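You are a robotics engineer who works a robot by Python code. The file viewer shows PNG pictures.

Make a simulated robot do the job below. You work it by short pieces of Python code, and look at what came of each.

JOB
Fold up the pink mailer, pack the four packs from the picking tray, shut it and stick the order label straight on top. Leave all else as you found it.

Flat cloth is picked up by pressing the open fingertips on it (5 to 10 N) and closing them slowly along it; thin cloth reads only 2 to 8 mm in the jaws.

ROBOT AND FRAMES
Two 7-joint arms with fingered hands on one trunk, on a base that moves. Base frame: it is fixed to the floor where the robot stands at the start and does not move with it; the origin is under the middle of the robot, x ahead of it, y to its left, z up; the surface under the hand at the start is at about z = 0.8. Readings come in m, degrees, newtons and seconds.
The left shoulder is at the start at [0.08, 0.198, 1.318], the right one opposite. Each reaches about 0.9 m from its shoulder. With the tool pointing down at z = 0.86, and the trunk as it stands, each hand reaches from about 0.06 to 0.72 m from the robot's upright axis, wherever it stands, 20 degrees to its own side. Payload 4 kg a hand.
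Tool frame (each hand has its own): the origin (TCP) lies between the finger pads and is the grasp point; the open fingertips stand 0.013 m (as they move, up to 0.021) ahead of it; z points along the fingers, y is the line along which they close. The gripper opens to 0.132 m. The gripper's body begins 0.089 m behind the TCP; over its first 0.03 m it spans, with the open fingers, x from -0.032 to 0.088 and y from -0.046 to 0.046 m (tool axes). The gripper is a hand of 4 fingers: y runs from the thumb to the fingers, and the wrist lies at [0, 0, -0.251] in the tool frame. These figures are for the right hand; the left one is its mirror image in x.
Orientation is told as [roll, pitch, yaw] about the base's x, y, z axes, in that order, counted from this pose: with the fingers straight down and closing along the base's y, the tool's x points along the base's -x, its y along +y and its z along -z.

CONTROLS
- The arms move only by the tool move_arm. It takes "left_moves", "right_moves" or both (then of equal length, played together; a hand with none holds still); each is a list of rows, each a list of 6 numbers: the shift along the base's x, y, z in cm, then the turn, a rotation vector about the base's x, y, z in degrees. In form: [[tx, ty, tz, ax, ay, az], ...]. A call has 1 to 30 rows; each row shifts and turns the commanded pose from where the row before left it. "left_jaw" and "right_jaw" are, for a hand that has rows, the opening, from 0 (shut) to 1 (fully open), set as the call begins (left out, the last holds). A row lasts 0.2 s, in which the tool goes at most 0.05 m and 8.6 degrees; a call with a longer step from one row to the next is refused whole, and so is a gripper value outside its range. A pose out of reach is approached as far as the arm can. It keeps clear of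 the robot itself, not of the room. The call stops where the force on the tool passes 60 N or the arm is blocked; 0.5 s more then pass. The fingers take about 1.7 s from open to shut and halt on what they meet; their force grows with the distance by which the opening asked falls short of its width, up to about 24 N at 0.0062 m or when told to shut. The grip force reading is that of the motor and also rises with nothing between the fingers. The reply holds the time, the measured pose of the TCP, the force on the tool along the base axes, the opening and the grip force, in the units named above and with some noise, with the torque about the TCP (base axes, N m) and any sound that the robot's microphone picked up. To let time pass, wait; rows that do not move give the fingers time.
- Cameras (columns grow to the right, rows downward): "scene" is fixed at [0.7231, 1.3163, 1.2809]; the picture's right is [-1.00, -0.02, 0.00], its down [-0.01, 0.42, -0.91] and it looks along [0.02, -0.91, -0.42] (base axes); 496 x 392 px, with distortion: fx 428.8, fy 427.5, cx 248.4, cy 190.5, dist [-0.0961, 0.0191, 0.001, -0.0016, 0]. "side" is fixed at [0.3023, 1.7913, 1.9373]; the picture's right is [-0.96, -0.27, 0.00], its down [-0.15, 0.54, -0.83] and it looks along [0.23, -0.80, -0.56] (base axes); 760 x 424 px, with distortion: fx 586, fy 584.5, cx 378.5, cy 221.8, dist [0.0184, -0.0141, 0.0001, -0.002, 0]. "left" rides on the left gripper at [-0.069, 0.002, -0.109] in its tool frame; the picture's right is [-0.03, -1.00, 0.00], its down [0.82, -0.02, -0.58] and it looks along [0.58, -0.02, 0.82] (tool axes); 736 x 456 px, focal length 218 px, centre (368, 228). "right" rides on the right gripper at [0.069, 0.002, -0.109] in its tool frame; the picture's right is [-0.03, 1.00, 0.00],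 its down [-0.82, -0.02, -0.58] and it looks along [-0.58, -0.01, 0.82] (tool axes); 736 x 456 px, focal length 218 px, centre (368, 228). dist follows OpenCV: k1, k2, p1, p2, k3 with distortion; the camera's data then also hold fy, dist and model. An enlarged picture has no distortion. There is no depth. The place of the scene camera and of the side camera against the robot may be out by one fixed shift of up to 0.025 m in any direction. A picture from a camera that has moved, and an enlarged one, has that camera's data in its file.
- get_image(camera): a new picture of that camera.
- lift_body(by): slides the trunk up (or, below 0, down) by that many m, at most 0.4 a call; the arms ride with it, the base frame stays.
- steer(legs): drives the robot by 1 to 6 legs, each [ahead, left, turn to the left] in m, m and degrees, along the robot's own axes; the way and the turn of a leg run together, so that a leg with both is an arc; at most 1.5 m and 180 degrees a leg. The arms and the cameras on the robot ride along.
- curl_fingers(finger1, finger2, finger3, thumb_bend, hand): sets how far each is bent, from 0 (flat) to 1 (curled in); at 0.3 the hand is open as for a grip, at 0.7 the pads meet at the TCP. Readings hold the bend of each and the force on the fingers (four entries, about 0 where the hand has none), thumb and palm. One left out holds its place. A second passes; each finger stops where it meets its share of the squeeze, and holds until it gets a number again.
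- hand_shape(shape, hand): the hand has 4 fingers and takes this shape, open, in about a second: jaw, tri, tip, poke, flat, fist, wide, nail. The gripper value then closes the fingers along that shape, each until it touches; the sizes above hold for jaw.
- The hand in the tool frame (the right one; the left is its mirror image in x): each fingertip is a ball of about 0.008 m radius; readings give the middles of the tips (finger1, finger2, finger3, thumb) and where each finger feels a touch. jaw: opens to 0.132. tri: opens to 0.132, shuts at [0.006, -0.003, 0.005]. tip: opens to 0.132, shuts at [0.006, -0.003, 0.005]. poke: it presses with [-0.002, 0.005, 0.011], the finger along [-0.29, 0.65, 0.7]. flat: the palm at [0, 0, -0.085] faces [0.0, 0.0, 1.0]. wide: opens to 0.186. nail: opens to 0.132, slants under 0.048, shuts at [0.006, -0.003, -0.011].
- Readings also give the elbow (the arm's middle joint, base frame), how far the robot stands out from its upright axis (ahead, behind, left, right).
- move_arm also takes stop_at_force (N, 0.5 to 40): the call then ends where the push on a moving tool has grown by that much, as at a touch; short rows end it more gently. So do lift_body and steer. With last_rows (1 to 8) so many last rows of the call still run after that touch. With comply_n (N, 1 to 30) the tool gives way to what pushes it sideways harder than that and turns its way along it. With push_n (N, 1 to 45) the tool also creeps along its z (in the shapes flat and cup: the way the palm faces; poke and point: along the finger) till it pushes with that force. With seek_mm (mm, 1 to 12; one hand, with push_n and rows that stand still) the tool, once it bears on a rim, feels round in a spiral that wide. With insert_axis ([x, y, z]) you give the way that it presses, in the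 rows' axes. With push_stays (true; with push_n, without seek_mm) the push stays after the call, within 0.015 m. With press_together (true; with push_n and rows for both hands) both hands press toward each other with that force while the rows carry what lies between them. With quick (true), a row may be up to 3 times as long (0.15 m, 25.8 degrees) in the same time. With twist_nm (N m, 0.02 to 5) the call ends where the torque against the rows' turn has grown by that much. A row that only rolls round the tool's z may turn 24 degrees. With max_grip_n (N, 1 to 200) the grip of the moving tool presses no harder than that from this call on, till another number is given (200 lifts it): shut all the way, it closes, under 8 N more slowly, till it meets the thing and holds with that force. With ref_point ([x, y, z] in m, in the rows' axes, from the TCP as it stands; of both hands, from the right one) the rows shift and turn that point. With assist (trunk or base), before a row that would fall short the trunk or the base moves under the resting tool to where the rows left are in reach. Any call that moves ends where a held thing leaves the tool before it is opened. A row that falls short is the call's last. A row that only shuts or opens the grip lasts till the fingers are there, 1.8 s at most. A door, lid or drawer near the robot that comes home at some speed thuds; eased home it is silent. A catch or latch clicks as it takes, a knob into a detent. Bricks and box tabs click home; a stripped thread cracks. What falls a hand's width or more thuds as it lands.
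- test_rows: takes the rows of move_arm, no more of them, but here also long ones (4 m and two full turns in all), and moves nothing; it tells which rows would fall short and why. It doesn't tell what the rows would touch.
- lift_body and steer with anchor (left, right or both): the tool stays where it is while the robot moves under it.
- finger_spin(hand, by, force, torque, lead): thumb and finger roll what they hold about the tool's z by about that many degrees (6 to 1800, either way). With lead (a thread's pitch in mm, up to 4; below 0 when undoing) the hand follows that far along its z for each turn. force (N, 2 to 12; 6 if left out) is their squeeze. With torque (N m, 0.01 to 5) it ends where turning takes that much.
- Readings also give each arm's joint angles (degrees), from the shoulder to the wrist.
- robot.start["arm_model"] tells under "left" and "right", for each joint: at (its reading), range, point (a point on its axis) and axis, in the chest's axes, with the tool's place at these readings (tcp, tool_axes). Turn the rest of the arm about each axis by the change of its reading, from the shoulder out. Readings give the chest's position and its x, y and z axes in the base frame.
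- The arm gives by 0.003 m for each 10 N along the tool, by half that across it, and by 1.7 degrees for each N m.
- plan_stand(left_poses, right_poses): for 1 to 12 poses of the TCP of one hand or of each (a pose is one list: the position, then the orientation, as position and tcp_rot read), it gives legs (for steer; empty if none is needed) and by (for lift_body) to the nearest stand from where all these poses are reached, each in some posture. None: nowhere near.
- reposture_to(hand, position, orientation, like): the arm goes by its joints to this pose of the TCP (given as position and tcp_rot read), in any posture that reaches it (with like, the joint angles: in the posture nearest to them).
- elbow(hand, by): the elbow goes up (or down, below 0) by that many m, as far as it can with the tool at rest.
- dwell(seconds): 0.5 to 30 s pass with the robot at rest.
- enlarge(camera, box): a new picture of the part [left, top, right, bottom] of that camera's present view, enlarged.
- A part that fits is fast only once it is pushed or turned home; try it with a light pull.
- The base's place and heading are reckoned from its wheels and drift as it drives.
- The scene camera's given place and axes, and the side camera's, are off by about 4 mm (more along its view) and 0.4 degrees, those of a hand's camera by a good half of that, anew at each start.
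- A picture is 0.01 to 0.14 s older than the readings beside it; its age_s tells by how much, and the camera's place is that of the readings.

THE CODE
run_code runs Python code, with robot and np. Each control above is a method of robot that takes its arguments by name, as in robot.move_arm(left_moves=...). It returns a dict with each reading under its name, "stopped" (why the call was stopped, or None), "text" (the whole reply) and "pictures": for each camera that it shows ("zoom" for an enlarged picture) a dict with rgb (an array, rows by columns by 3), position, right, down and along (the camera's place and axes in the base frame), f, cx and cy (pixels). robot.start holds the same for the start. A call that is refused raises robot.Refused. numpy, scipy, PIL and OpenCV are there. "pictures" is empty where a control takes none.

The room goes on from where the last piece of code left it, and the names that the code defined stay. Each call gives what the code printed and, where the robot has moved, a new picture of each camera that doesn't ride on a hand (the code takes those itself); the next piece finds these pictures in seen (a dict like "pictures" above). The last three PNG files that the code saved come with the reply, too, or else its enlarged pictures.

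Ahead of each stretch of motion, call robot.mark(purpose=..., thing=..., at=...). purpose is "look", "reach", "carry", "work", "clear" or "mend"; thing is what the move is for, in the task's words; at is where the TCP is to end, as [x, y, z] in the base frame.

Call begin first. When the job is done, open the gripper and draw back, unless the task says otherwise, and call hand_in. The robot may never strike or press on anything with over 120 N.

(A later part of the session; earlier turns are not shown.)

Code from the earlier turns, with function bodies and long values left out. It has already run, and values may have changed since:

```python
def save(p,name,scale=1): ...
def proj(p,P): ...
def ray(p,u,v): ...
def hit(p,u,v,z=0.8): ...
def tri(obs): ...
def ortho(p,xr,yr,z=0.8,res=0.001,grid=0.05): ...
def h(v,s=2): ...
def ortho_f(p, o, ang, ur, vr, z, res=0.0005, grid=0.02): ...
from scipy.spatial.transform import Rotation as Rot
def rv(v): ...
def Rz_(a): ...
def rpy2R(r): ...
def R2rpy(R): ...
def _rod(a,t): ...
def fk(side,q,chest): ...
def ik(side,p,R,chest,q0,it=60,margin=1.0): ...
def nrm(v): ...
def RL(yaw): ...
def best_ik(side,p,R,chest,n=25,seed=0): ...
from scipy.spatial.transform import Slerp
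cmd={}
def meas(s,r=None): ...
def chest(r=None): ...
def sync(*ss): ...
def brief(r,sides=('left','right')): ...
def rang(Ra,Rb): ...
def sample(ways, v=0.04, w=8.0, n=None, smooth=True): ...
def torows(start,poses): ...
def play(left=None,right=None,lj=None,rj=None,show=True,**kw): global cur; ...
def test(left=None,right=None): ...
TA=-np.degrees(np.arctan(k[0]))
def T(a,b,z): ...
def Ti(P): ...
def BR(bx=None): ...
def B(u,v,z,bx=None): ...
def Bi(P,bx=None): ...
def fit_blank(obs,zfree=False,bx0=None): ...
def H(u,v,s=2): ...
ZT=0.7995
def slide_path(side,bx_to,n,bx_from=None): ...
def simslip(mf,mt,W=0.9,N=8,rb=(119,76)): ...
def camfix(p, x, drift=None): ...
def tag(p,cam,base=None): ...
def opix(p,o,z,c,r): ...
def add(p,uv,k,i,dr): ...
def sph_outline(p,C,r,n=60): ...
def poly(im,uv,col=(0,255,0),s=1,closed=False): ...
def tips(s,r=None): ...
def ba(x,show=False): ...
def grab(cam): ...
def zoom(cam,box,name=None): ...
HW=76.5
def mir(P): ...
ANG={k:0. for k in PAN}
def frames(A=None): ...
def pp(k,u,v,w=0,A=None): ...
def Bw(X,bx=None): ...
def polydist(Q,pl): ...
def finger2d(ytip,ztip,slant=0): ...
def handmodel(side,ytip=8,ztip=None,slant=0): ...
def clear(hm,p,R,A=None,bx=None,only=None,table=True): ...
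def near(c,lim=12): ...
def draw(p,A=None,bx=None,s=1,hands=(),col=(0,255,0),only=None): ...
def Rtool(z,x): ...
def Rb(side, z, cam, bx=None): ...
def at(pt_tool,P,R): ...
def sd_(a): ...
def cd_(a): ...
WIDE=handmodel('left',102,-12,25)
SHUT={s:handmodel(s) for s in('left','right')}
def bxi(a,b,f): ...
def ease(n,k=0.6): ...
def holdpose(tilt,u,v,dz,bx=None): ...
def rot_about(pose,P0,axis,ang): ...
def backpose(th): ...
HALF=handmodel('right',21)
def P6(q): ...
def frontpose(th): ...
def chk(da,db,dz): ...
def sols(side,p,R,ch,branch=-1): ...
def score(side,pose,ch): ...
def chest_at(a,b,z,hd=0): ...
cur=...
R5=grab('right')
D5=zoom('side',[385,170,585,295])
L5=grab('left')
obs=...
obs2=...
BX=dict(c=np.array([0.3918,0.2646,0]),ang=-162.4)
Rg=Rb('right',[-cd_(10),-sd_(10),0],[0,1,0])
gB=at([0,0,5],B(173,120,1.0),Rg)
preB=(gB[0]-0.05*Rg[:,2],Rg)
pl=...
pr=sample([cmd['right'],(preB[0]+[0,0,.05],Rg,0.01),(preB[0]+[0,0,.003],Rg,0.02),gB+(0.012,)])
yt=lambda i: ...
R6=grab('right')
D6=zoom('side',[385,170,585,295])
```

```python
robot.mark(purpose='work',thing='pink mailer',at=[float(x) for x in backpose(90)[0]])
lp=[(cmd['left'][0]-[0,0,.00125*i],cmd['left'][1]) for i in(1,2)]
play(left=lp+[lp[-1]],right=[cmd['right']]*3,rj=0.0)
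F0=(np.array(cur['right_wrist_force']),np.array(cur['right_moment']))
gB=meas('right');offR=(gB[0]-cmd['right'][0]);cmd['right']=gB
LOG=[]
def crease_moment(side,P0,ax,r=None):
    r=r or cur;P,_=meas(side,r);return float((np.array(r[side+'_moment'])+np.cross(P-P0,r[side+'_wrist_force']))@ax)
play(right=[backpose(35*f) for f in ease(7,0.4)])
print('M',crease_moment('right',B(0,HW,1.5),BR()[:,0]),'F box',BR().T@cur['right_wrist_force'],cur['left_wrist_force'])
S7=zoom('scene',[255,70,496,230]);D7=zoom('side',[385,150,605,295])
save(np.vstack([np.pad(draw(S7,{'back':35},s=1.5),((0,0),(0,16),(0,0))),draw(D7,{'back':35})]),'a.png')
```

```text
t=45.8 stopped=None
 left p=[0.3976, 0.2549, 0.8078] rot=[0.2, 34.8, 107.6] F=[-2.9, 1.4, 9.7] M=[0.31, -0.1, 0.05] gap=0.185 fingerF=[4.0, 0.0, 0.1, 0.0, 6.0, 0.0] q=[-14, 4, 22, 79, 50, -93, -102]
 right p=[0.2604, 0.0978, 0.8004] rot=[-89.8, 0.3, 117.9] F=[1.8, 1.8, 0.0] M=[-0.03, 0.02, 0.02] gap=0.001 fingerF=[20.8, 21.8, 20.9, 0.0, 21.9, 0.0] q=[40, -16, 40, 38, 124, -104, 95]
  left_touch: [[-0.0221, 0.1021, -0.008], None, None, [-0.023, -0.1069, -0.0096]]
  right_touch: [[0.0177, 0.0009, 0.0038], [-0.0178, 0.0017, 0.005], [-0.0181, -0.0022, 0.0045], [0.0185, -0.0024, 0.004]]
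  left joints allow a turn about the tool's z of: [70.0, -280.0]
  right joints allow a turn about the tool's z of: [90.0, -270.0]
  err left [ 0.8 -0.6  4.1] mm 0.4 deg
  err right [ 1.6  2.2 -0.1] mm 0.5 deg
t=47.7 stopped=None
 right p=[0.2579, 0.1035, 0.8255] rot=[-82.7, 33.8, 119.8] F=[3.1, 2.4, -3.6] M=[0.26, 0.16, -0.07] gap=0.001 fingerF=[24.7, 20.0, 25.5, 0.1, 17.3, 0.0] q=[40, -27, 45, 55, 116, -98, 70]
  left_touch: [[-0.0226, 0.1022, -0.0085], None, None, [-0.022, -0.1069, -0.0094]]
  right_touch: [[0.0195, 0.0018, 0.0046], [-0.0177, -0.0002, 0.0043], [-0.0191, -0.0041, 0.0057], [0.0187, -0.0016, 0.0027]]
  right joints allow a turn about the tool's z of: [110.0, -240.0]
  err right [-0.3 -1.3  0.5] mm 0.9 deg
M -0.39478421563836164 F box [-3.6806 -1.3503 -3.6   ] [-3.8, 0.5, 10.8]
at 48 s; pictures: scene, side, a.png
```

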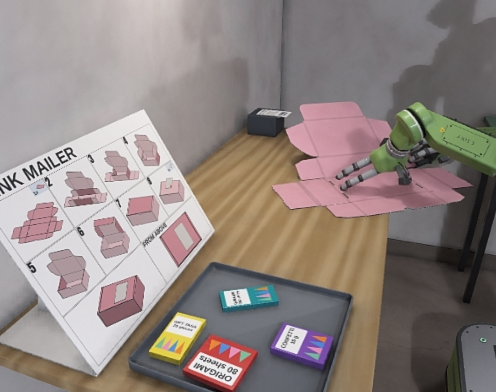

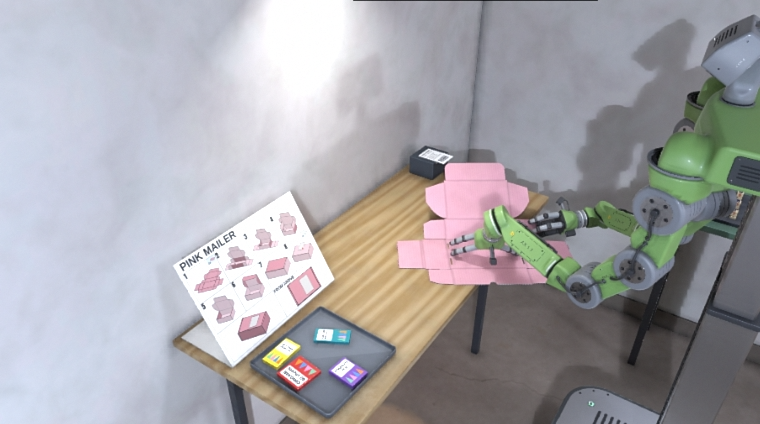

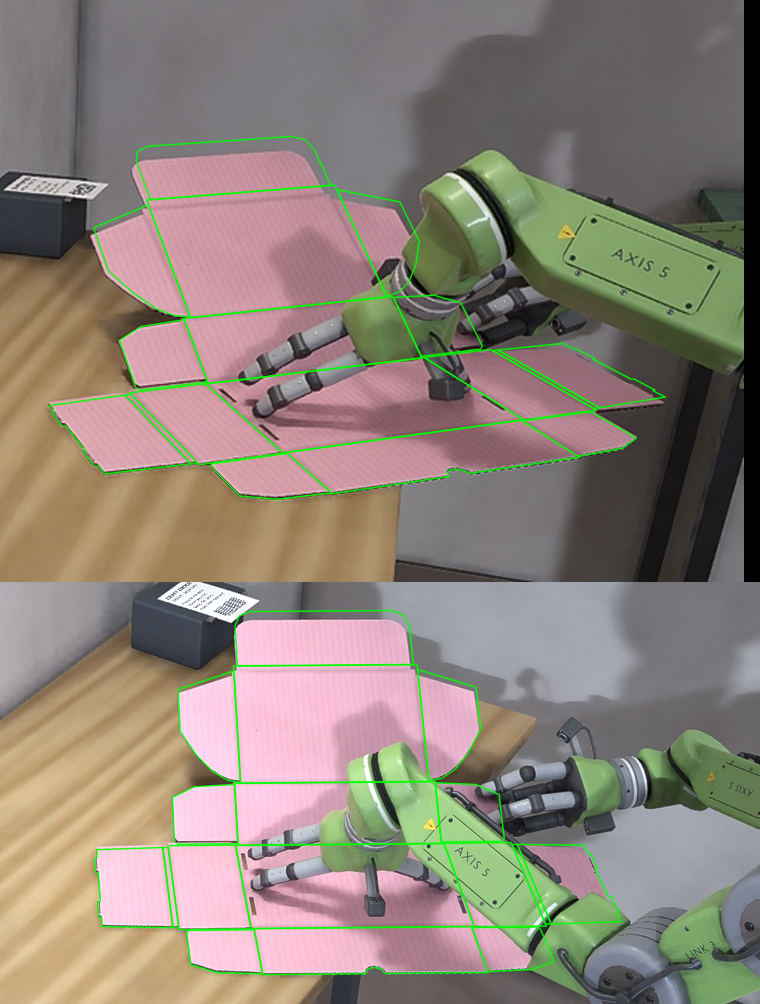

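```python
print(near(clear(WIDE,*meas('left'),{'back':114}),25),near(clear(SHUT['right'],*backpose(114),{'back':114,'oR':-2}),15))
pf=[backpose(35+(113-35)*f) for f in ease(13,0.35)]
r=test(right=pf)
if 'every row' in r['text']:
    play(right=pf)
    print('M',crease_moment('right',B(0,HW,1.5),BR()[:,0]),'F box',BR().T@cur['right_wrist_force'],cur['left_wrist_force'])
    S8=zoom('scene',[255,40,496,230])
    play(right=[backpose(113-23*f) for f in ease(4,0.35)]+[backpose(90)]*2)
    print('M',crease_moment('right',B(0,HW,1.5),BR()[:,0]),'F box',BR().T@cur['right_wrist_force'],cur['left_wrist_force'])
    S9=zoom('scene',[255,40,496,230])
    save(np.hstack([draw(S8,{'back':113},s=1.5),draw(S9,{'back':90},s=1.5)]),'a.png')
```

```text
{'base': (-1.8, 'thT'), 'table': (1.2, 'thT'), 'oL': (9.5, 'thT'), 'oR': (12.8, 'f1T')} {'eBR': (-2.8, 'f3d'), 'iR': (8.2, 'f3p'), 'oR': (11.4, 'f3T'), 'sR': (11.6, 'f3m')}
every row is in reach
right fingertips at the last pose, as now bent (base frame): [[0.247, 0.154, 0.861], [0.245, 0.142, 0.827], [0.242, 0.153, 0.822], [0.244, 0.166, 0.856]]
t=50.7 stopped=None
 right p=[0.2405, 0.1519, 0.8417] rot=[67.5, 64.9, -96.9] F=[0.9, -0.3, -1.2] M=[0.2, 0.06, -0.02] gap=0.002 fingerF=[23.3, 20.4, 25.2, 0.1, 18.6, 0.0] q=[32, -42, 34, 86, 106, -73, -11]
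  left_touch: [[-0.0224, 0.1023, -0.0079], None, None, [-0.0234, -0.1056, -0.0094]]
  right_touch: [[0.0193, 0.002, 0.004], [-0.0177, -0.0007, 0.0034], [-0.0193, -0.0046, 0.0045], [0.0184, -0.0012, 0.0037]]
  right joints allow a turn about the tool's z of: [0.0, -80.0]
  err right [-2.1 -2.1  1.1] mm 0.4 deg
M -0.21370582270322422 F box [-0.7672  0.5581 -1.2   ] [-1.8, -0.4, 8.7]
t=52.0 stopped=None
 right p=[0.2468, 0.1367, 0.845] rot=[-1.3, 79.9, -163.7] F=[2.9, 1.0, -4.4] M=[0.08, 0.01, -0.01] gap=0.002 fingerF=[22.1, 21.7, 23.8, 0.0, 19.6, 0.0] q=[35, -39, 39, 80, 106, -83, 17]
  left_mean force: [-3.9, -0.2, 10.82]
  left_touch: [[-0.0218, 0.1021, -0.0081], None, None, [-0.0231, -0.1064, -0.0095]]
  right_mean force: [3.69, 0.72, -3.82]
  right_touch: [[0.0186, 0.0025, 0.0041], [-0.0182, 0.0, 0.0039], [-0.0185, -0.0033, 0.0047], [0.0177, -0.0015, 0.0041]]
  right joints allow a turn about the tool's z of: [30.0, -190.0]
  err right [-0.9 -1.3  1.2] mm 0.6 deg
M -0.0828265509161826 F box [-3.0666 -0.0763 -4.4   ] [-4.0, 0.3, 10.7]
at 52 s; pictures: scene, side, a.png
```

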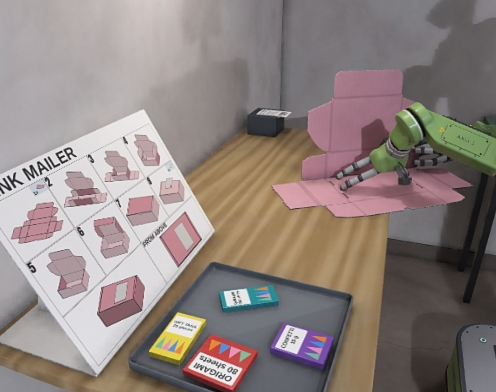

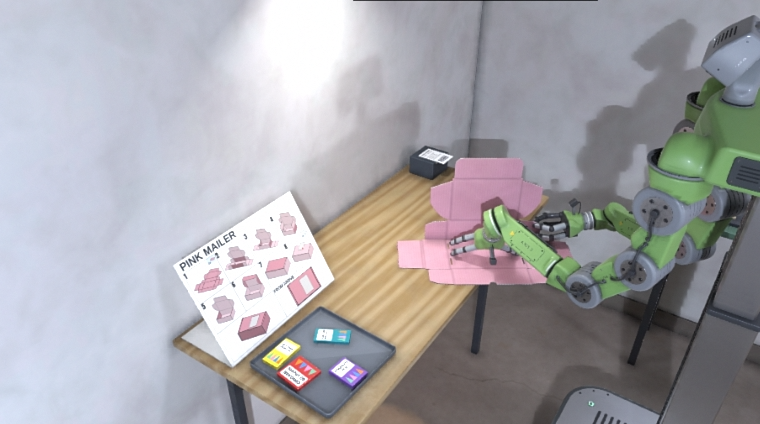

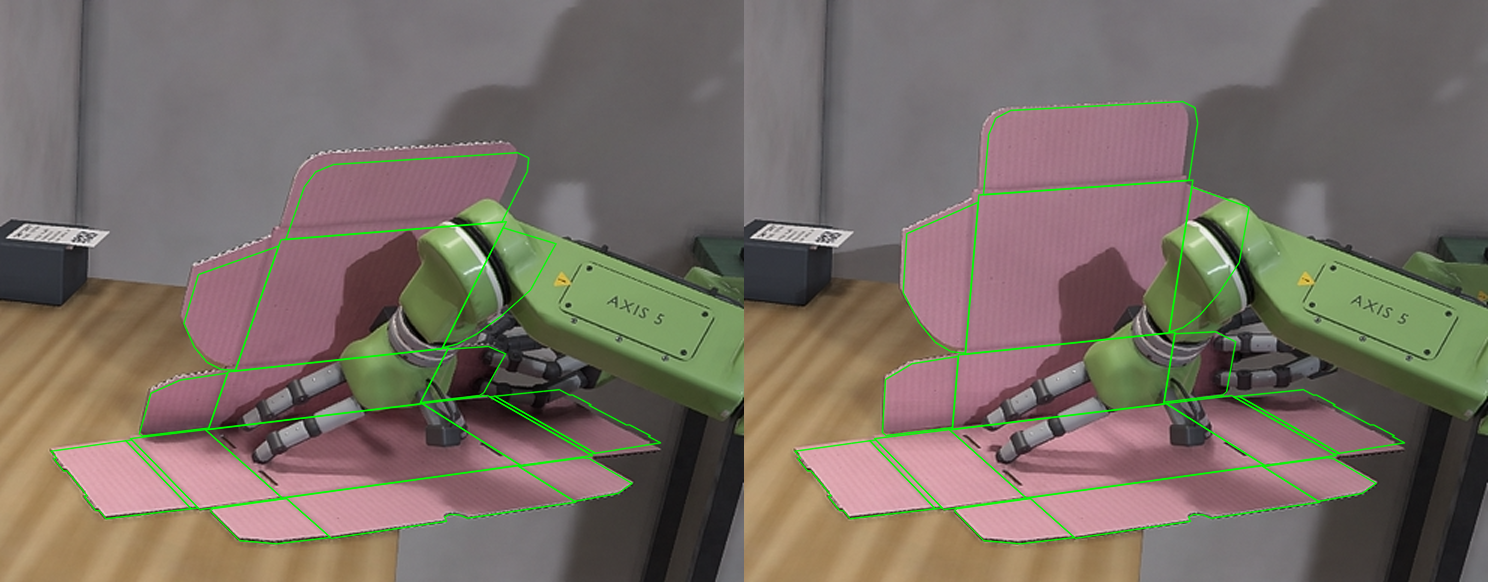

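```python
for t in(120,123,126): print(t,near(clear(WIDE,*meas('left'),{'back':t-2}),25),near(clear(SHUT['right'],*backpose(t),{'back':t,'oR':-2}),15))
pf=[backpose(90+35*f) for f in ease(7,0.35)]
r=test(right=pf)
print(np.round(Ti(cur['right_elbow'])),np.round(Ti(cur['left_elbow'])),cur['chest position'])
```

```text
120 {'base': (-2.0, 'thT'), 'table': (1.0, 'thT'), 'oL': (9.1, 'thT'), 'oR': (13.2, 'f1T'), 'lid': (18.7, 'plug')} {'eBR': (-2.8, 'f3d'), 'iR': (3.8, 'f3p'), 'sR': (8.4, 'f3m'), 'oR': (9.6, 'f3T')}
123 {'base': (-2.0, 'thT'), 'table': (1.0, 'thT'), 'oL': (9.1, 'thT'), 'lid': (10.7, 'plug'), 'oR': (13.2, 'f1T'), 'tuck': (15.5, 'wrist'), 'back': (23.2, 'f3m')} {'eBR': (-2.8, 'f3d'), 'iR': (1.6, 'f3p'), 'sR': (6.7, 'f3m'), 'oR': (8.6, 'f3T')}
126 {'base': (-2.0, 'thT'), 'table': (1.0, 'thT'), 'tuck': (2.1, 'wrist'), 'lid': (2.6, 'plug'), 'oL': (9.1, 'thT'), 'oR': (13.2, 'f1T'), 'back': (19.4, 'f3m'), 'eBL': (23.4, 'f3T'), 'dL': (23.5, 'f3m')} {'eBR': (-2.8, 'f3d'), 'iR': (-0.7, 'f3p'), 'sR': (5.0, 'f3m'), 'oR': (7.6, 'f3m')}
right hand would fall short: row 6, 7 (row 6: the arm would meet the robot's body; short by 0.003 m and 5.0 degrees; the last pose is in reach with the trunk moved by 0.05 m; with assist the robot looks for a place from which the rows are in reach)
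right fingertips at the last pose, as now bent (base frame): [[0.243, 0.166, 0.855], [0.243, 0.147, 0.825], [0.241, 0.156, 0.818], [0.24, 0.176, 0.849]]
[-502. -149.  178.] [-322.  177.  172.] [-0.1387, 0.4537, 1.2752]
at 52 s; pictures: scene, side
```

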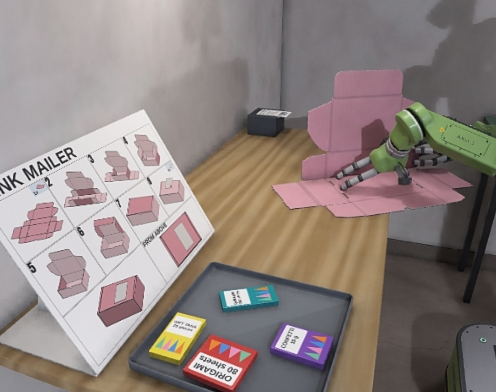

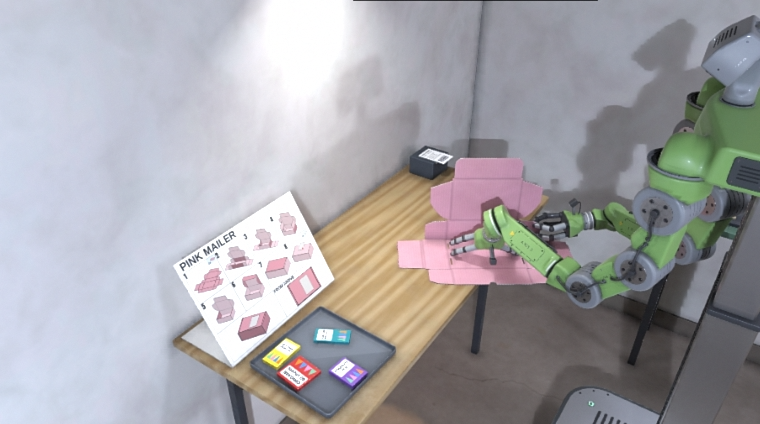

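```python
def backpose2(th,g):
    q=rot_about(gB,B(117,100,1.5),-BR()[:,1],g)
    return rot_about(q,B(0,HW,1.5),BR()[:,0],th)
for g in(-4,-7,-10):
    pf=[backpose2(90+35*f,g*f) for f in ease(7,0.35)]
    print(g,near(clear(SHUT['right'],*pf[-1],{'back':125,'oR':-2,'eBR':g}),15));r=test(right=pf)
```

```text
-4 {'eBR': (-2.8, 'f3d'), 'iR': (4.2, 'f3p'), 'sR': (9.5, 'f3m'), 'oR': (10.2, 'f3T')}
every row is in reach
right fingertips at the last pose, as now bent (base frame): [[0.245, 0.164, 0.857], [0.244, 0.144, 0.828], [0.242, 0.153, 0.821], [0.241, 0.173, 0.851]]
-7 {'eBR': (-2.8, 'f3d'), 'iR': (7.4, 'f3p'), 'oR': (12.0, 'f3T'), 'sR': (12.3, 'f3m')}
every row is in reach
right fingertips at the last pose, as now bent (base frame): [[0.246, 0.162, 0.859], [0.246, 0.141, 0.829], [0.242, 0.15, 0.822], [0.242, 0.171, 0.853]]
-10 {'eBR': (-2.8, 'f3d'), 'iR': (10.5, 'f3p'), 'oR': (13.7, 'f3T')}
every row is in reach
right fingertips at the last pose, as now bent (base frame): [[0.247, 0.16, 0.86], [0.247, 0.139, 0.831], [0.243, 0.148, 0.824], [0.242, 0.169, 0.854]]
at 52 s; pictures: scene, side
```

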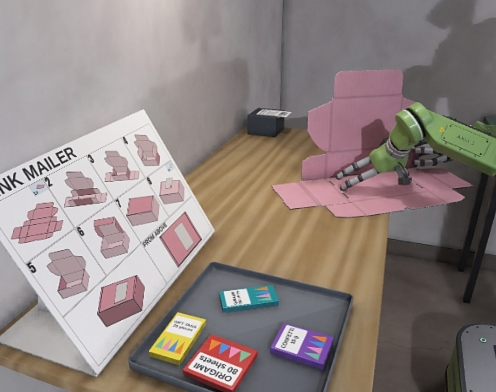

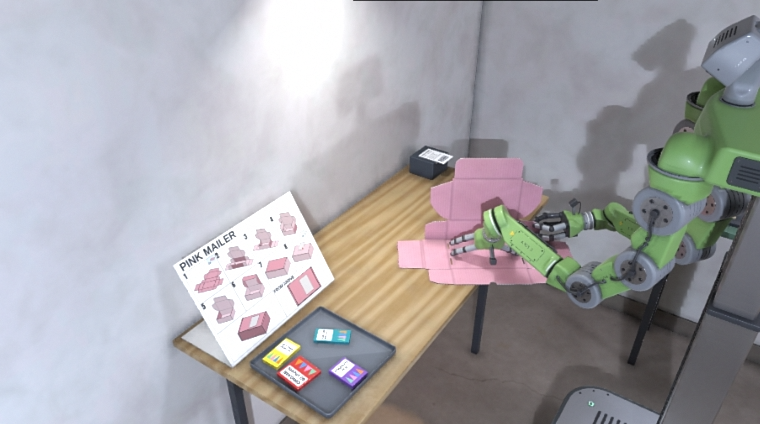

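```python
pf=[backpose2(90+36*f,-6*f) for f in ease(7,0.35)]
play(right=pf+[pf[-1]]+pf[-2::-1]+[backpose(90)]*3)
ff=cur['right_finger forces']
print('M',crease_moment('right',B(0,HW,1.5),BR()[:,0]),'fingers',(ff[0]-ff[1]+ff[2]-ff[4])*.018,'F box',BR().T@cur['right_mean force'],cur['left_mean force'])
S9=zoom('scene',[255,40,496,230]);D9=zoom('side',[385,150,605,295])
save(np.vstack([np.pad(draw(S9,{'back':90},s=1.5),((0,0),(0,16),(0,0))),draw(D9,{'back':90})]),'a.png')
```

```text
t=55.8 stopped=None
 right p=[0.2457, 0.136, 0.8434] rot=[0.1, 79.6, -162.3] F=[2.4, 0.6, -2.5] M=[0.09, -0.02, -0.05] gap=0.002 fingerF=[21.8, 22.5, 23.8, 0.0, 20.3, 0.0] q=[35, -39, 38, 81, 106, -82, 17]
  left_mean force: [-2.67, -0.29, 9.22]
  left_touch: [[-0.0217, 0.1019, -0.0079], None, None, [-0.0238, -0.1071, -0.0079]]
  right_mean force: [2.23, 0.92, -2.28]
  right_touch: [[0.0197, 0.0022, 0.0044], [-0.018, -0.0003, 0.0042], [-0.0193, -0.0032, 0.0054], [0.0176, -0.0012, 0.0044]]
  right joints allow a turn about the tool's z of: [30.0, -190.0]
  err right [-2.  -2.  -0.4] mm 0.4 deg
M -0.09101994887930163 fingers 0.05040000000000001 F box [-2.4038 -0.2027 -2.28  ] [-2.67, -0.29, 9.22]
at 56 s; pictures: scene, side, a.png
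```

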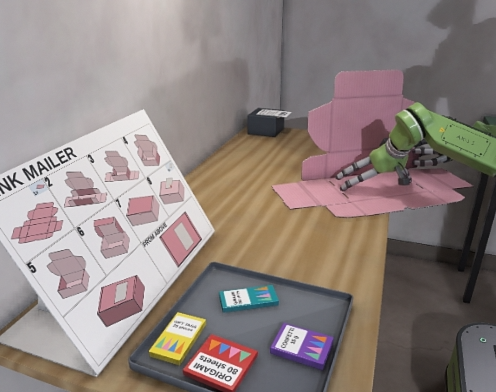

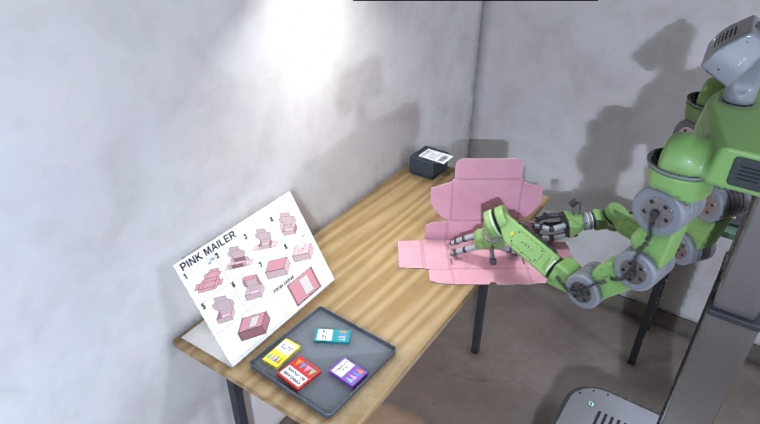

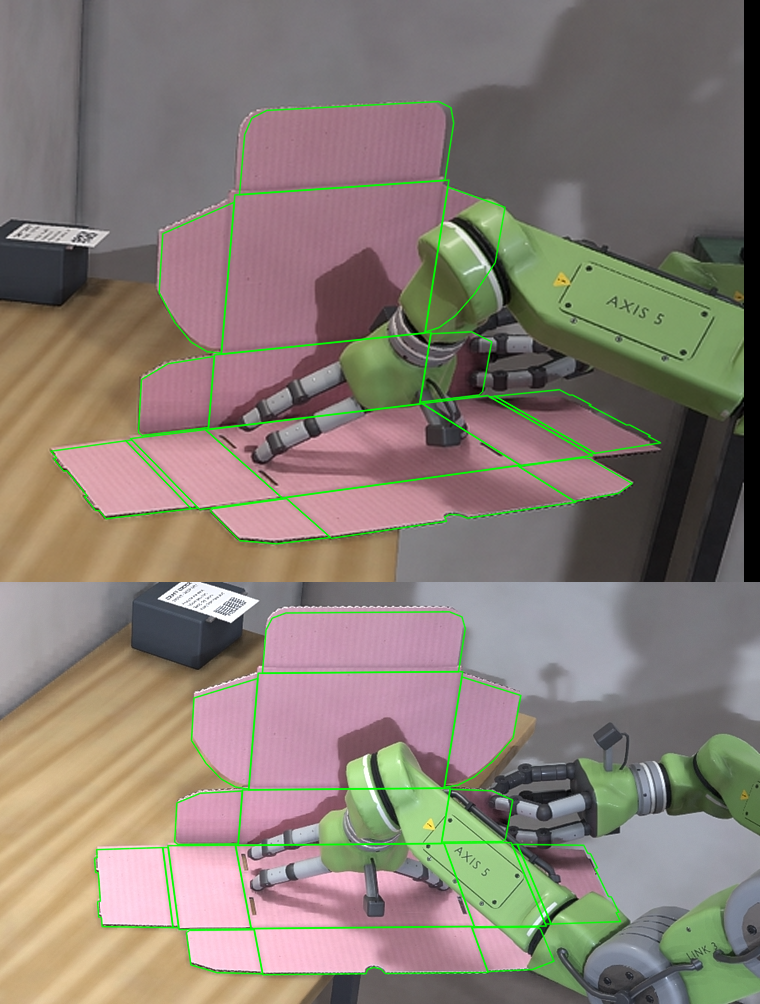

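```python
def bxat(a,b,phi): return dict(c=np.r_[T(a,b,0)[:2],0],ang=TA-90-phi)
def tilt(side,t,bx=None,cam=(0,-1,0)):
    sg=1 if side=='right' else -1;return Rb(side,[-sg*sd_(t),0,-cd_(t)],cam,bx)
def rposes(bx):
    R_=Rb('right',[-cd_(10),sd_(10),0],[0,-1,0],bx);g=at([0,0,5],B(168,-120,1,bx),R_)
    o=[(g[0]-0.045*R_[:,2],R_)]+[rot_about(g,B(0,-HW,1.5,bx),-BR(bx)[:,0],t) for t in(0,60,127)]
    Re=Rb('right',[-cd_(15),0,-sd_(15)],[0,0,1],bx)
    o+=[(B(100,-15,45,bx),Re),(B(205,100,45,bx),Re),(B(100,15,45,bx),Re)]
    o+=[(B(275,-25,-45,bx),tilt('right',75,bx)),(B(230,-10,75,bx),tilt('right',55,bx)),(B(150,0,115,bx),tilt('right',35,bx)),(B(117,0,40,bx),tilt('right',0,bx))]
    return o
for a_,b_,ph in((90,-55,35),(90,-55,25),(75,-20,25),(100,-20,35),(65,-40,15)):
    bx=bxat(a_,b_,ph)
    print(a_,b_,ph,[score('right',q,chest()) for q in rposes(bx)],score('left',holdpose(0,-3,-8,0,bx),chest()),'ear',round(Ti(B(165,-102,0,bx))[0]),'flap',round(Ti(B(270,-7,0,bx))[0]))
print(robot.get_image(camera='left').keys())
```

```text
90 -55 35 [37, 40, 40, 44, 52, 43, 57, 39, 39, 33, 33] 21 ear -88 flap -71
90 -55 25 [34, 37, 43, 34, 51, -99, 45, 29, 34, 30, 35] 22 ear -72 flap -30
75 -20 25 [35, 38, 45, 38, 56, 33, 52, 35, 35, 32, 33] 32 ear -87 flap -45
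100 -20 35 [37, 34, 39, 47, 52, 44, 57, 45, 44, 36, 35] 24 ear -78 flap -61
65 -40 15 [20, 31, 30, 22, 44, -99, 42, -99, 27, 28, 35] 34 ear -76 flap -12
dict_keys(['stopped', 'text', 'taken', 'pictures'])
at 56 s; pictures: none, as the robot has not moved
```

```python
to=bxat(88,-35,25);n=12
sync('left');cmd['right']=backpose(90)
relR=Bi(cmd['right'][0]);RR=cmd['right'][1]
pr=[cmd['right']]*2;pl=[(cmd['left'][0]+[0,0,.007*i],cmd['left'][1]) for i in(1,2)]
for f in ease(n):
    b=bxi(BX,to,f);pr.append((B(*relR,b),Rz_(b['ang']-BX['ang'])@RR));pl.append(holdpose(35*(1-f),-3,-12+2*f,14,b))
print([min(v[0] for v in clear(WIDE,*q,{'back':90},bxi(BX,to,f)).values()) for q,f in zip(pl[2:],ease(n))])
r=test(left=pl,right=pr)
if 'every row' in r['text']:
    robot.mark(purpose='carry',thing='pink mailer',at=[float(x) for x in pr[-1][0]])
    play(left=pl,right=pr);BX=to
L7=grab('left');D7=zoom('side',[385,150,605,295])
save(draw(L7,{'back':90},s=2),'a.png');save(draw(D7,{'back':90},s=1.5),'b.png')
```

```text
[11.8, 11.8, 11.7, 11.7, 11.7, 11.7, 11.6, 11.6, 11.6, 11.6, 11.6, 11.6]
every row is in reach
left fingertips at the last pose, as now bent (base frame): [[0.354, 0.164, 0.819], [0.382, 0.14, 0.818], [0.516, 0.291, 0.815], [0.489, 0.315, 0.817]]
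right fingertips at the last pose, as now bent (base frame): [[0.373, 0.047, 0.862], [0.367, 0.044, 0.827], [0.359, 0.052, 0.827], [0.364, 0.055, 0.862]]
t=59.2 stopped=None
 left p=[0.4357, 0.2279, 0.8037] rot=[0.8, 0.0, 138.4] F=[-0.2, 0.2, -0.7] M=[-0.02, -0.01, -0.04] gap=0.184 fingerF=[0.0, 0.0, 0.0, 0.1, 0.0, 0.0] q=[-23, 44, 14, 33, 36, -109, -55]
 right p=[0.3645, 0.0458, 0.8437] rot=[-0.4, 79.8, -132.4] F=[1.0, 1.2, 1.3] M=[0.1, 0.06, -0.03] gap=0.002 fingerF=[22.0, 22.3, 24.6, 0.0, 19.6, 0.0] q=[32, 28, 15, 26, 116, -114, 16]
  right_touch: [[0.019, 0.0018, 0.0039], [-0.0178, -0.0003, 0.0037], [-0.0187, -0.0025, 0.0051], [0.0174, -0.0016, 0.0037]]
  left joints allow a turn about the tool's z of: [110.0, -230.0]
  right joints allow a turn about the tool's z of: [160.0, -190.0]
  err left [ 0.5  1.7 -7.3] mm 0.8 deg
  err right [-1.5 -1.9 -0.1] mm 0.6 deg
at 59 s; pictures: scene, side, a.png, b.png
```

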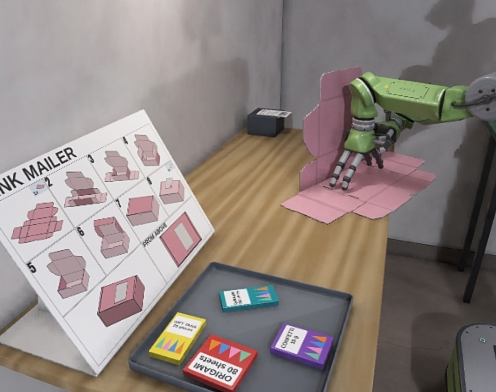

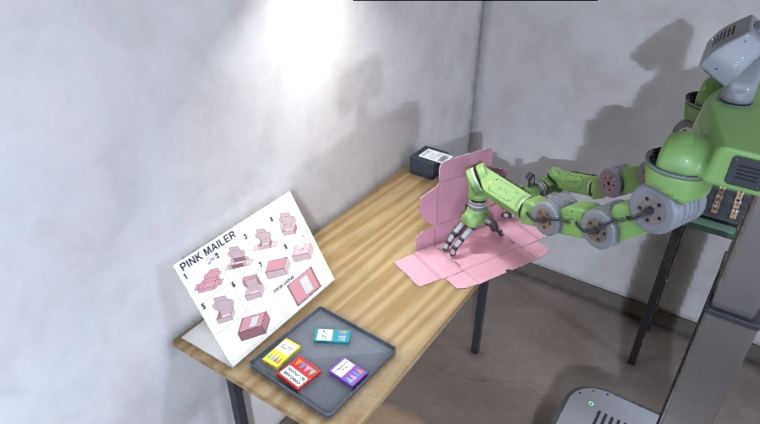

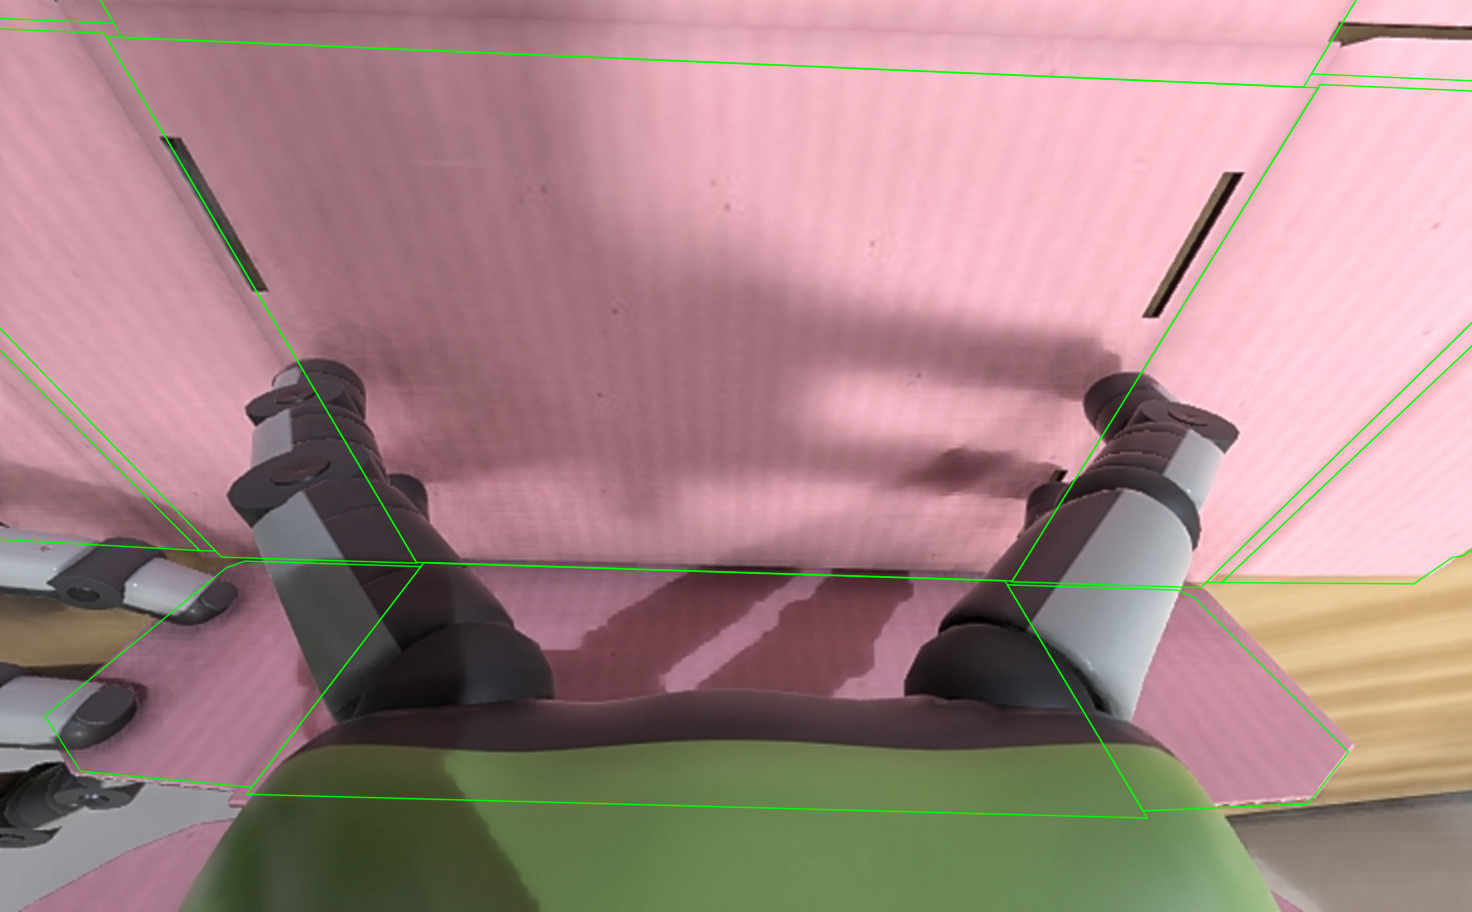

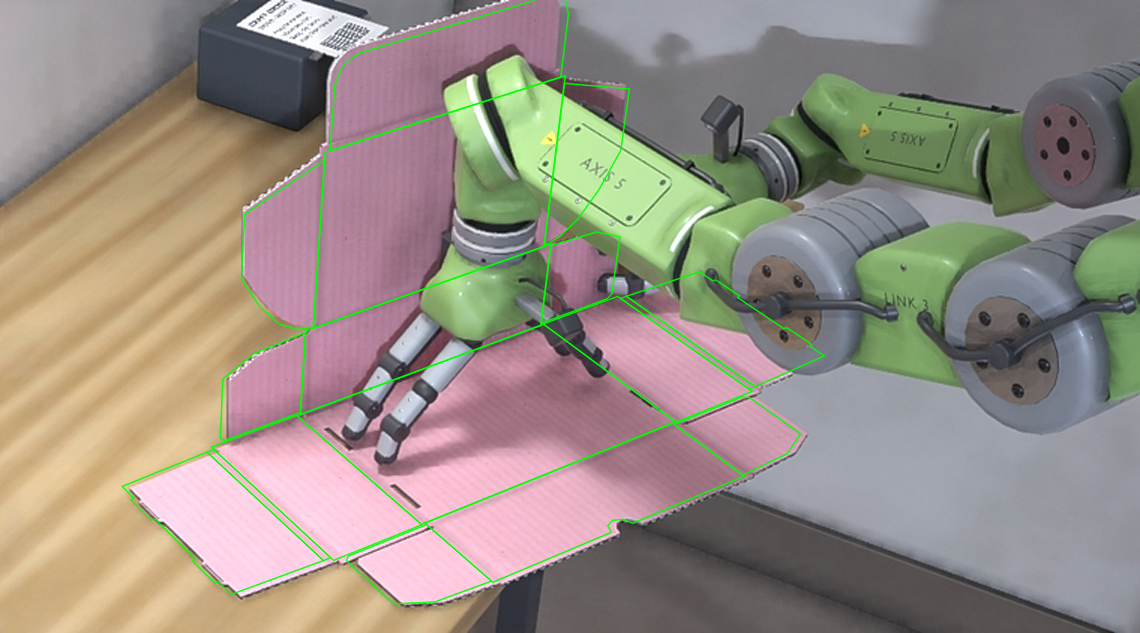

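```python
obs=[(L7,H(171,138),(114.6,-56,3)),(L7,H(259,291),(114.6,-24.8,3)),(L7,H(1233,173),(-114.6,-56,3)),(L7,H(1150,317),(-114.6,-24.8,3)),(L7,H(1060,470),(-114.6,24.8,3))]
fit_blank(obs,True);b1=fit_blank(obs)
obsD=[(D7,H(404,495,1.5),(-114.6,-40.5,3)),(D7,H(338,437,1.5),(-114.6,40.5,3)),(D7,H(643,399,1.5),(114.6,-40.5,3)),(D7,H(128,488,1.5),(-279.6,70.6,3)),(D7,H(240,597,1.5),(-279.6,-70.6,3)),(D7,H(807,434,1.5),(190,-136,3))]
b2=fit_blank(obsD)
BX=bxi(b1,b2,0.4);sync('left');print(Bi(cmd['left'][0]),[np.round(Bi(t),1) for t in tips('right')])
ANG['back']=90;ANG['oR']=-2
Rg=Rb('right',[-cd_(10),sd_(10),0],[0,-1,0])
gFr=at([0,0,5],B(158,-120,0.5),Rg);preF=(gFr[0]-0.06*Rg[:,2],Rg)
def frontpose(th,g=0):
    q=rot_about(gFr,B(117,-100,1.5),-BR()[:,1],g);return rot_about(q,B(0,-HW,1.5),-BR()[:,0],th)
p0,Ra=cmd['right']
w1=(p0-0.045*Ra[:,2]+[0,0,.008],Ra)
w2=(B(222,-30,60),Slerp([0,1],Rot.from_matrix([Ra,Rg]))(0.55).as_matrix())
w3=(preF[0]+[0,0,.035]-0.008*BR()[:,1],Slerp([0,1],Rot.from_matrix([Ra,Rg]))(0.93).as_matrix())
pr=sample([cmd['right'],w1+(0.02,),w2,w3,(preF[0]+[0,0,.002],Rg,0.02),gFr+(0.015,)])
hm=handmodel('right',28,5)
print(len(pr),[(near(clear(hm,*q),14)) for q in pr])
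hv=holdpose(0,-2,-14,-4)
print(near(clear(WIDE,*hv,{'front':127}),20),near(clear(SHUT['right'],*frontpose(127),{'front':127}),15))
test(right=pr+[frontpose(t) for t in np.arange(16,129,16)])
```

```text
fit [   0.4219    0.231  -131.9789    0.0449] table [ 82.3408 -35.1428] rel ang -114.64680459991479 res [-0.3  0.4  0.2 -0.6 -0.1  0.3 -0.2  0.   0.6 -0.3]
fit [   0.4219    0.231  -131.9804    0.    ] table [ 82.331  -35.1376] rel ang -114.6482531022117 res [-0.2  0.4  0.3 -0.7 -0.2  0.2 -0.3 -0.   0.6 -0.4]
fit [   0.4223    0.2306 -131.9908    0.    ] table [ 82.8108 -35.3837] rel ang -114.65870816057713 res [-0.   0.5 -0.6  1.   0.5  0.3  0.5 -0.1 -0.4 -0.8 -0.  -0.9]
[-6.9455 12.1464  4.2   ] [array([168.7,  87.2,  60.5]), array([174.7,  85.3,  26.3]), array([174. ,  73.6,  26.1]), array([169.4,  75. ,  61.9])]
19 [{'eBR': (10.7, 'f3T')}, {}, {}, {}, {}, {}, {}, {'iR': (11.6, 'f3p')}, {'iR': (8.1, 'f3p')}, {'iR': (6.0, 'f3p')}, {}, {}, {}, {}, {}, {}, {}, {}, {}]
{'base': (-6.4, 'thT'), 'table': (-3.4, 'thT'), 'front': (4.6, 'thp'), 'oL': (8.1, 'f3T'), 'oR': (12.3, 'f1T')} {'eFR': (-4.0, 'f2m'), 'iR': (-0.4, 'f2p'), 'sR': (-0.3, 'f2p'), 'oR': (2.2, 'f2p')}
every row is in reach
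right fingertips at the last pose, as now bent (base frame): [[0.29, 0.136, 0.848], [0.268, 0.147, 0.821], [0.262, 0.154, 0.829], [0.283, 0.143, 0.855]]
at 59 s; pictures: scene, side
```

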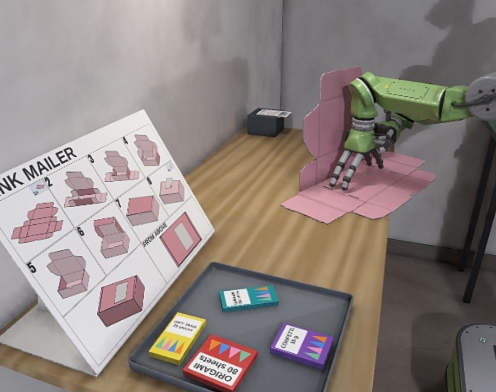

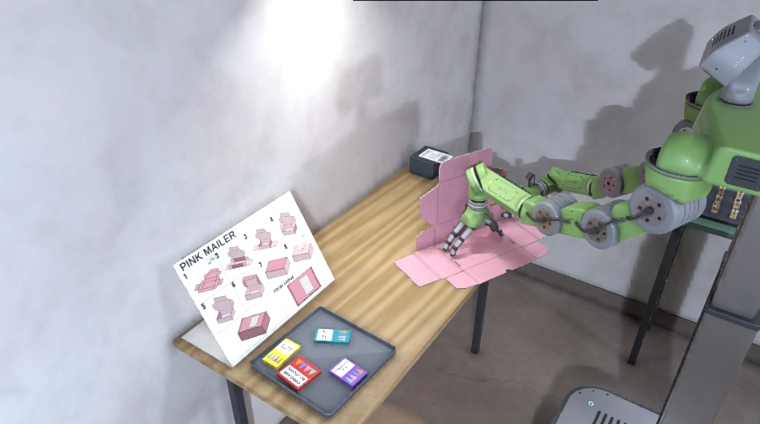

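```python
hv=holdpose(0,-2,-7,-4)
robot.mark(purpose='reach',thing='pink mailer',at=[float(x) for x in hv[0]])
play(left=sample([cmd['left'],holdpose(0,-2,-7,2)+(0.005,),hv+(0.003,)]))
w2=(B(222,-30,72),w2[1]);w3=(w3[0]+[0,0,.012],w3[1])
pr=[cmd['right']]*2+sample([cmd['right'],w1+(0.02,),w2,w3,(preF[0]+[0,0,.002],Rg,0.025),gFr+(0.018,)])
robot.mark(purpose='reach',thing='pink mailer',at=[float(x) for x in gFr[0]])
play(right=pr,rj=0.3)
print([np.round(Bi(t),1) for t in tips('right')],cur['left_wrist_force'])
S9=zoom('scene',[255,40,496,230]);D9=zoom('side',[385,130,605,295])
save(np.vstack([np.pad(draw(S9,{'back':75},s=1.5),((0,0),(0,16),(0,0))),draw(D9,{'back':75})]),'a.png')
```

```text
t=60.4 stopped=None
 left p=[0.4324, 0.2241, 0.7963] rot=[0.4, 0.5, 137.9] F=[-0.8, 2.4, 7.1] M=[0.0, -0.14, -0.01] gap=0.184 fingerF=[0.6, 2.3, 3.5, 0.0, 0.6, 0.0] q=[-24, 44, 12, 32, 34, -107, -56]
  left_touch: [[-0.0179, 0.1032, -0.006], [0.0183, 0.101, -0.006], [0.0184, -0.1017, -0.0071], [-0.0184, -0.0996, -0.0076]]
  right_touch: [[0.0186, 0.002, 0.0042], [-0.0179, 0.0004, 0.0036], [-0.0193, -0.0035, 0.0042], [0.0177, -0.001, 0.0041]]
  left joints allow a turn about the tool's z of: [110.0, -230.0]
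  err left [ 0.9 -0.8  3.3] mm 0.5 deg
t=65.9 stopped=None
 right p=[0.2227, 0.1879, 0.8006] rot=[89.6, 0.4, -51.7] F=[0.5, -0.5, 0.4] M=[-0.03, 0.01, 0.0] gap=0.041 fingerF=[0.0, 0.0, 0.0, 0.0, 0.1, 0.0] q=[36, -19, 20, 67, 126, -113, -74]
  left_touch: [[-0.0186, 0.1021, -0.0063], [0.0177, 0.101, -0.0047], [0.0181, -0.1041, -0.008], [-0.0174, -0.0998, -0.0072]]
  right joints allow a turn about the tool's z of: [260.0, -100.0]
  err right [-0.5 -2.7  0.6] mm 0.6 deg
[array([ 156.7, -135.6,   29.4]), array([ 163.6, -100.9,   29.1]), array([ 163.1, -100.5,  -27.3]), array([ 157.5, -136.7,  -25.6])] [-0.6, -0.1, 5.9]
at 66 s; pictures: scene, side, a.png
```

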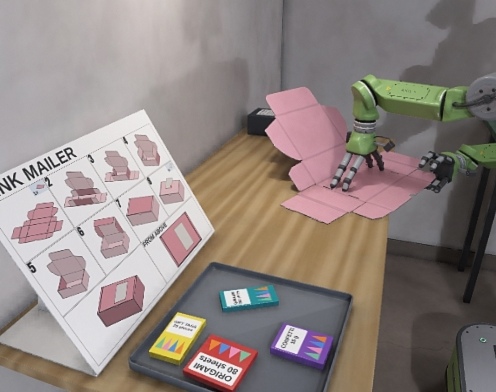

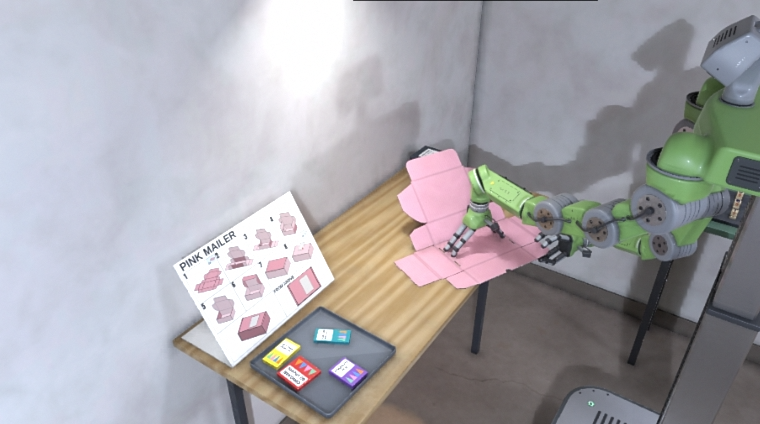

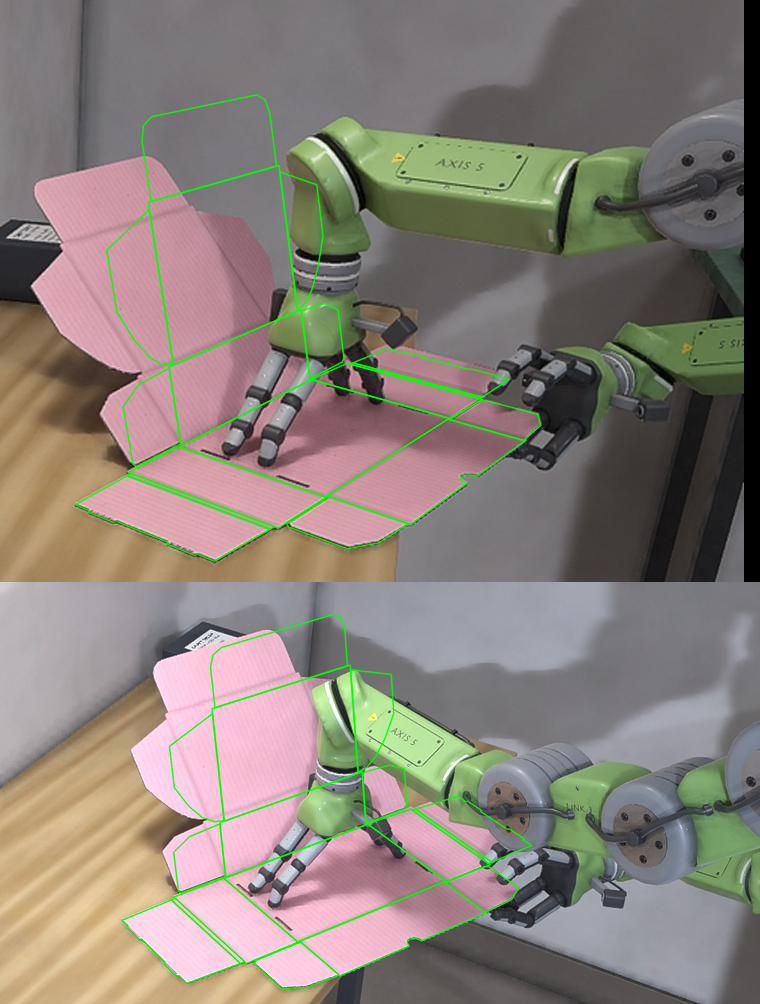

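```python
ANG['back']=48
robot.mark(purpose='work',thing='pink mailer',at=[float(x) for x in frontpose(90)[0]])
play(right=[cmd['right']]*3,rj=0.0,show=False)
offR=meas('right')[0]-cmd['right'][0]
gFr=meas('right');cmd['right']=gFr
pf=[frontpose(130*f,-5*f**3) for f in ease(19,0.25)]
r=test(right=pf)
if 'every row' in r['text']:
    play(right=pf+[pf[-1]])
    ff=cur['right_finger forces']
    print('M',crease_moment('right',B(0,-HW,1.5),-BR()[:,0]),'fingers',(ff[0]-ff[1]+ff[2]-ff[4])*.018)
    S10=zoom('scene',[290,120,470,240])
    play(right=[frontpose(130-55*f,-5*(1-f)) for f in ease(9,0.3)]+[frontpose(75)]*2)
    ff=cur['right_finger forces']
    print('M',crease_moment('right',B(0,-HW,1.5),-BR()[:,0]),'fingers',(ff[0]-ff[1]+ff[2]-ff[4])*.018)
    S11=zoom('scene',[290,120,470,240])
    save(np.hstack([draw(S10,{'front':130},s=1.5),draw(S11,{'front':75},s=1.5)]),'a.png')
```

```text
every row is in reach
right fingertips at the last pose, as now bent (base frame): [[0.287, 0.139, 0.846], [0.265, 0.149, 0.819], [0.259, 0.156, 0.827], [0.281, 0.145, 0.854]]
t=73.2 stopped=None
 right p=[0.2733, 0.1434, 0.8416] rot=[-72.5, 49.1, 154.5] F=[1.6, 2.2, 15.6] M=[-0.86, -0.16, 0.35] gap=0.000 fingerF=[20.9, 46.2, 21.0, 0.0, 26.9, 0.0] q=[32, -11, 42, 48, 119, -122, 68]
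  left_touch: [[-0.0182, 0.1022, -0.0056], [0.0175, 0.1032, -0.0057], None, [-0.0174, -0.0998, -0.0073]]
  right_touch: [[0.0187, 0.0002, 0.0041], [-0.0172, 0.0016, 0.0037], [-0.0178, -0.0018, 0.0035], [0.0184, -0.0037, 0.0053]]
  right joints allow a turn about the tool's z of: [120.0, -250.0]
  err right [0.5 0.  5.2] mm 1.9 deg
M -1.0871719730791067 fingers -0.5616
t=76.7 stopped=None
 right p=[0.2454, 0.1672, 0.8435] rot=[57.3, 72.2, -75.8] F=[1.7, -1.0, -2.1] M=[-0.08, -0.02, -0.03] gap=0.000 fingerF=[22.7, 22.9, 20.3, 0.1, 24.7, 0.1] q=[34, -21, 37, 65, 119, -118, 15]
  left_mean force: [-0.22, 0.39, 6.61]
  left_touch: [[-0.0181, 0.1022, -0.0051], [0.0189, 0.1029, -0.0058], [0.018, -0.1037, -0.0073], [-0.0186, -0.1006, -0.0072]]
  right_mean force: [0.08, -0.9, -0.65]
  right_touch: [[0.0179, 0.0013, 0.0039], [-0.0185, 0.0018, 0.0054], [-0.0179, -0.0016, 0.0036], [0.0199, -0.002, 0.0047]]
  right joints allow a turn about the tool's z of: [170.0, -190.0]
  err right [-1.1  0.4  1.4] mm 0.4 deg
M -0.01187526510309766 fingers -0.08279999999999996
at 77 s; pictures: scene, side, a.png
```

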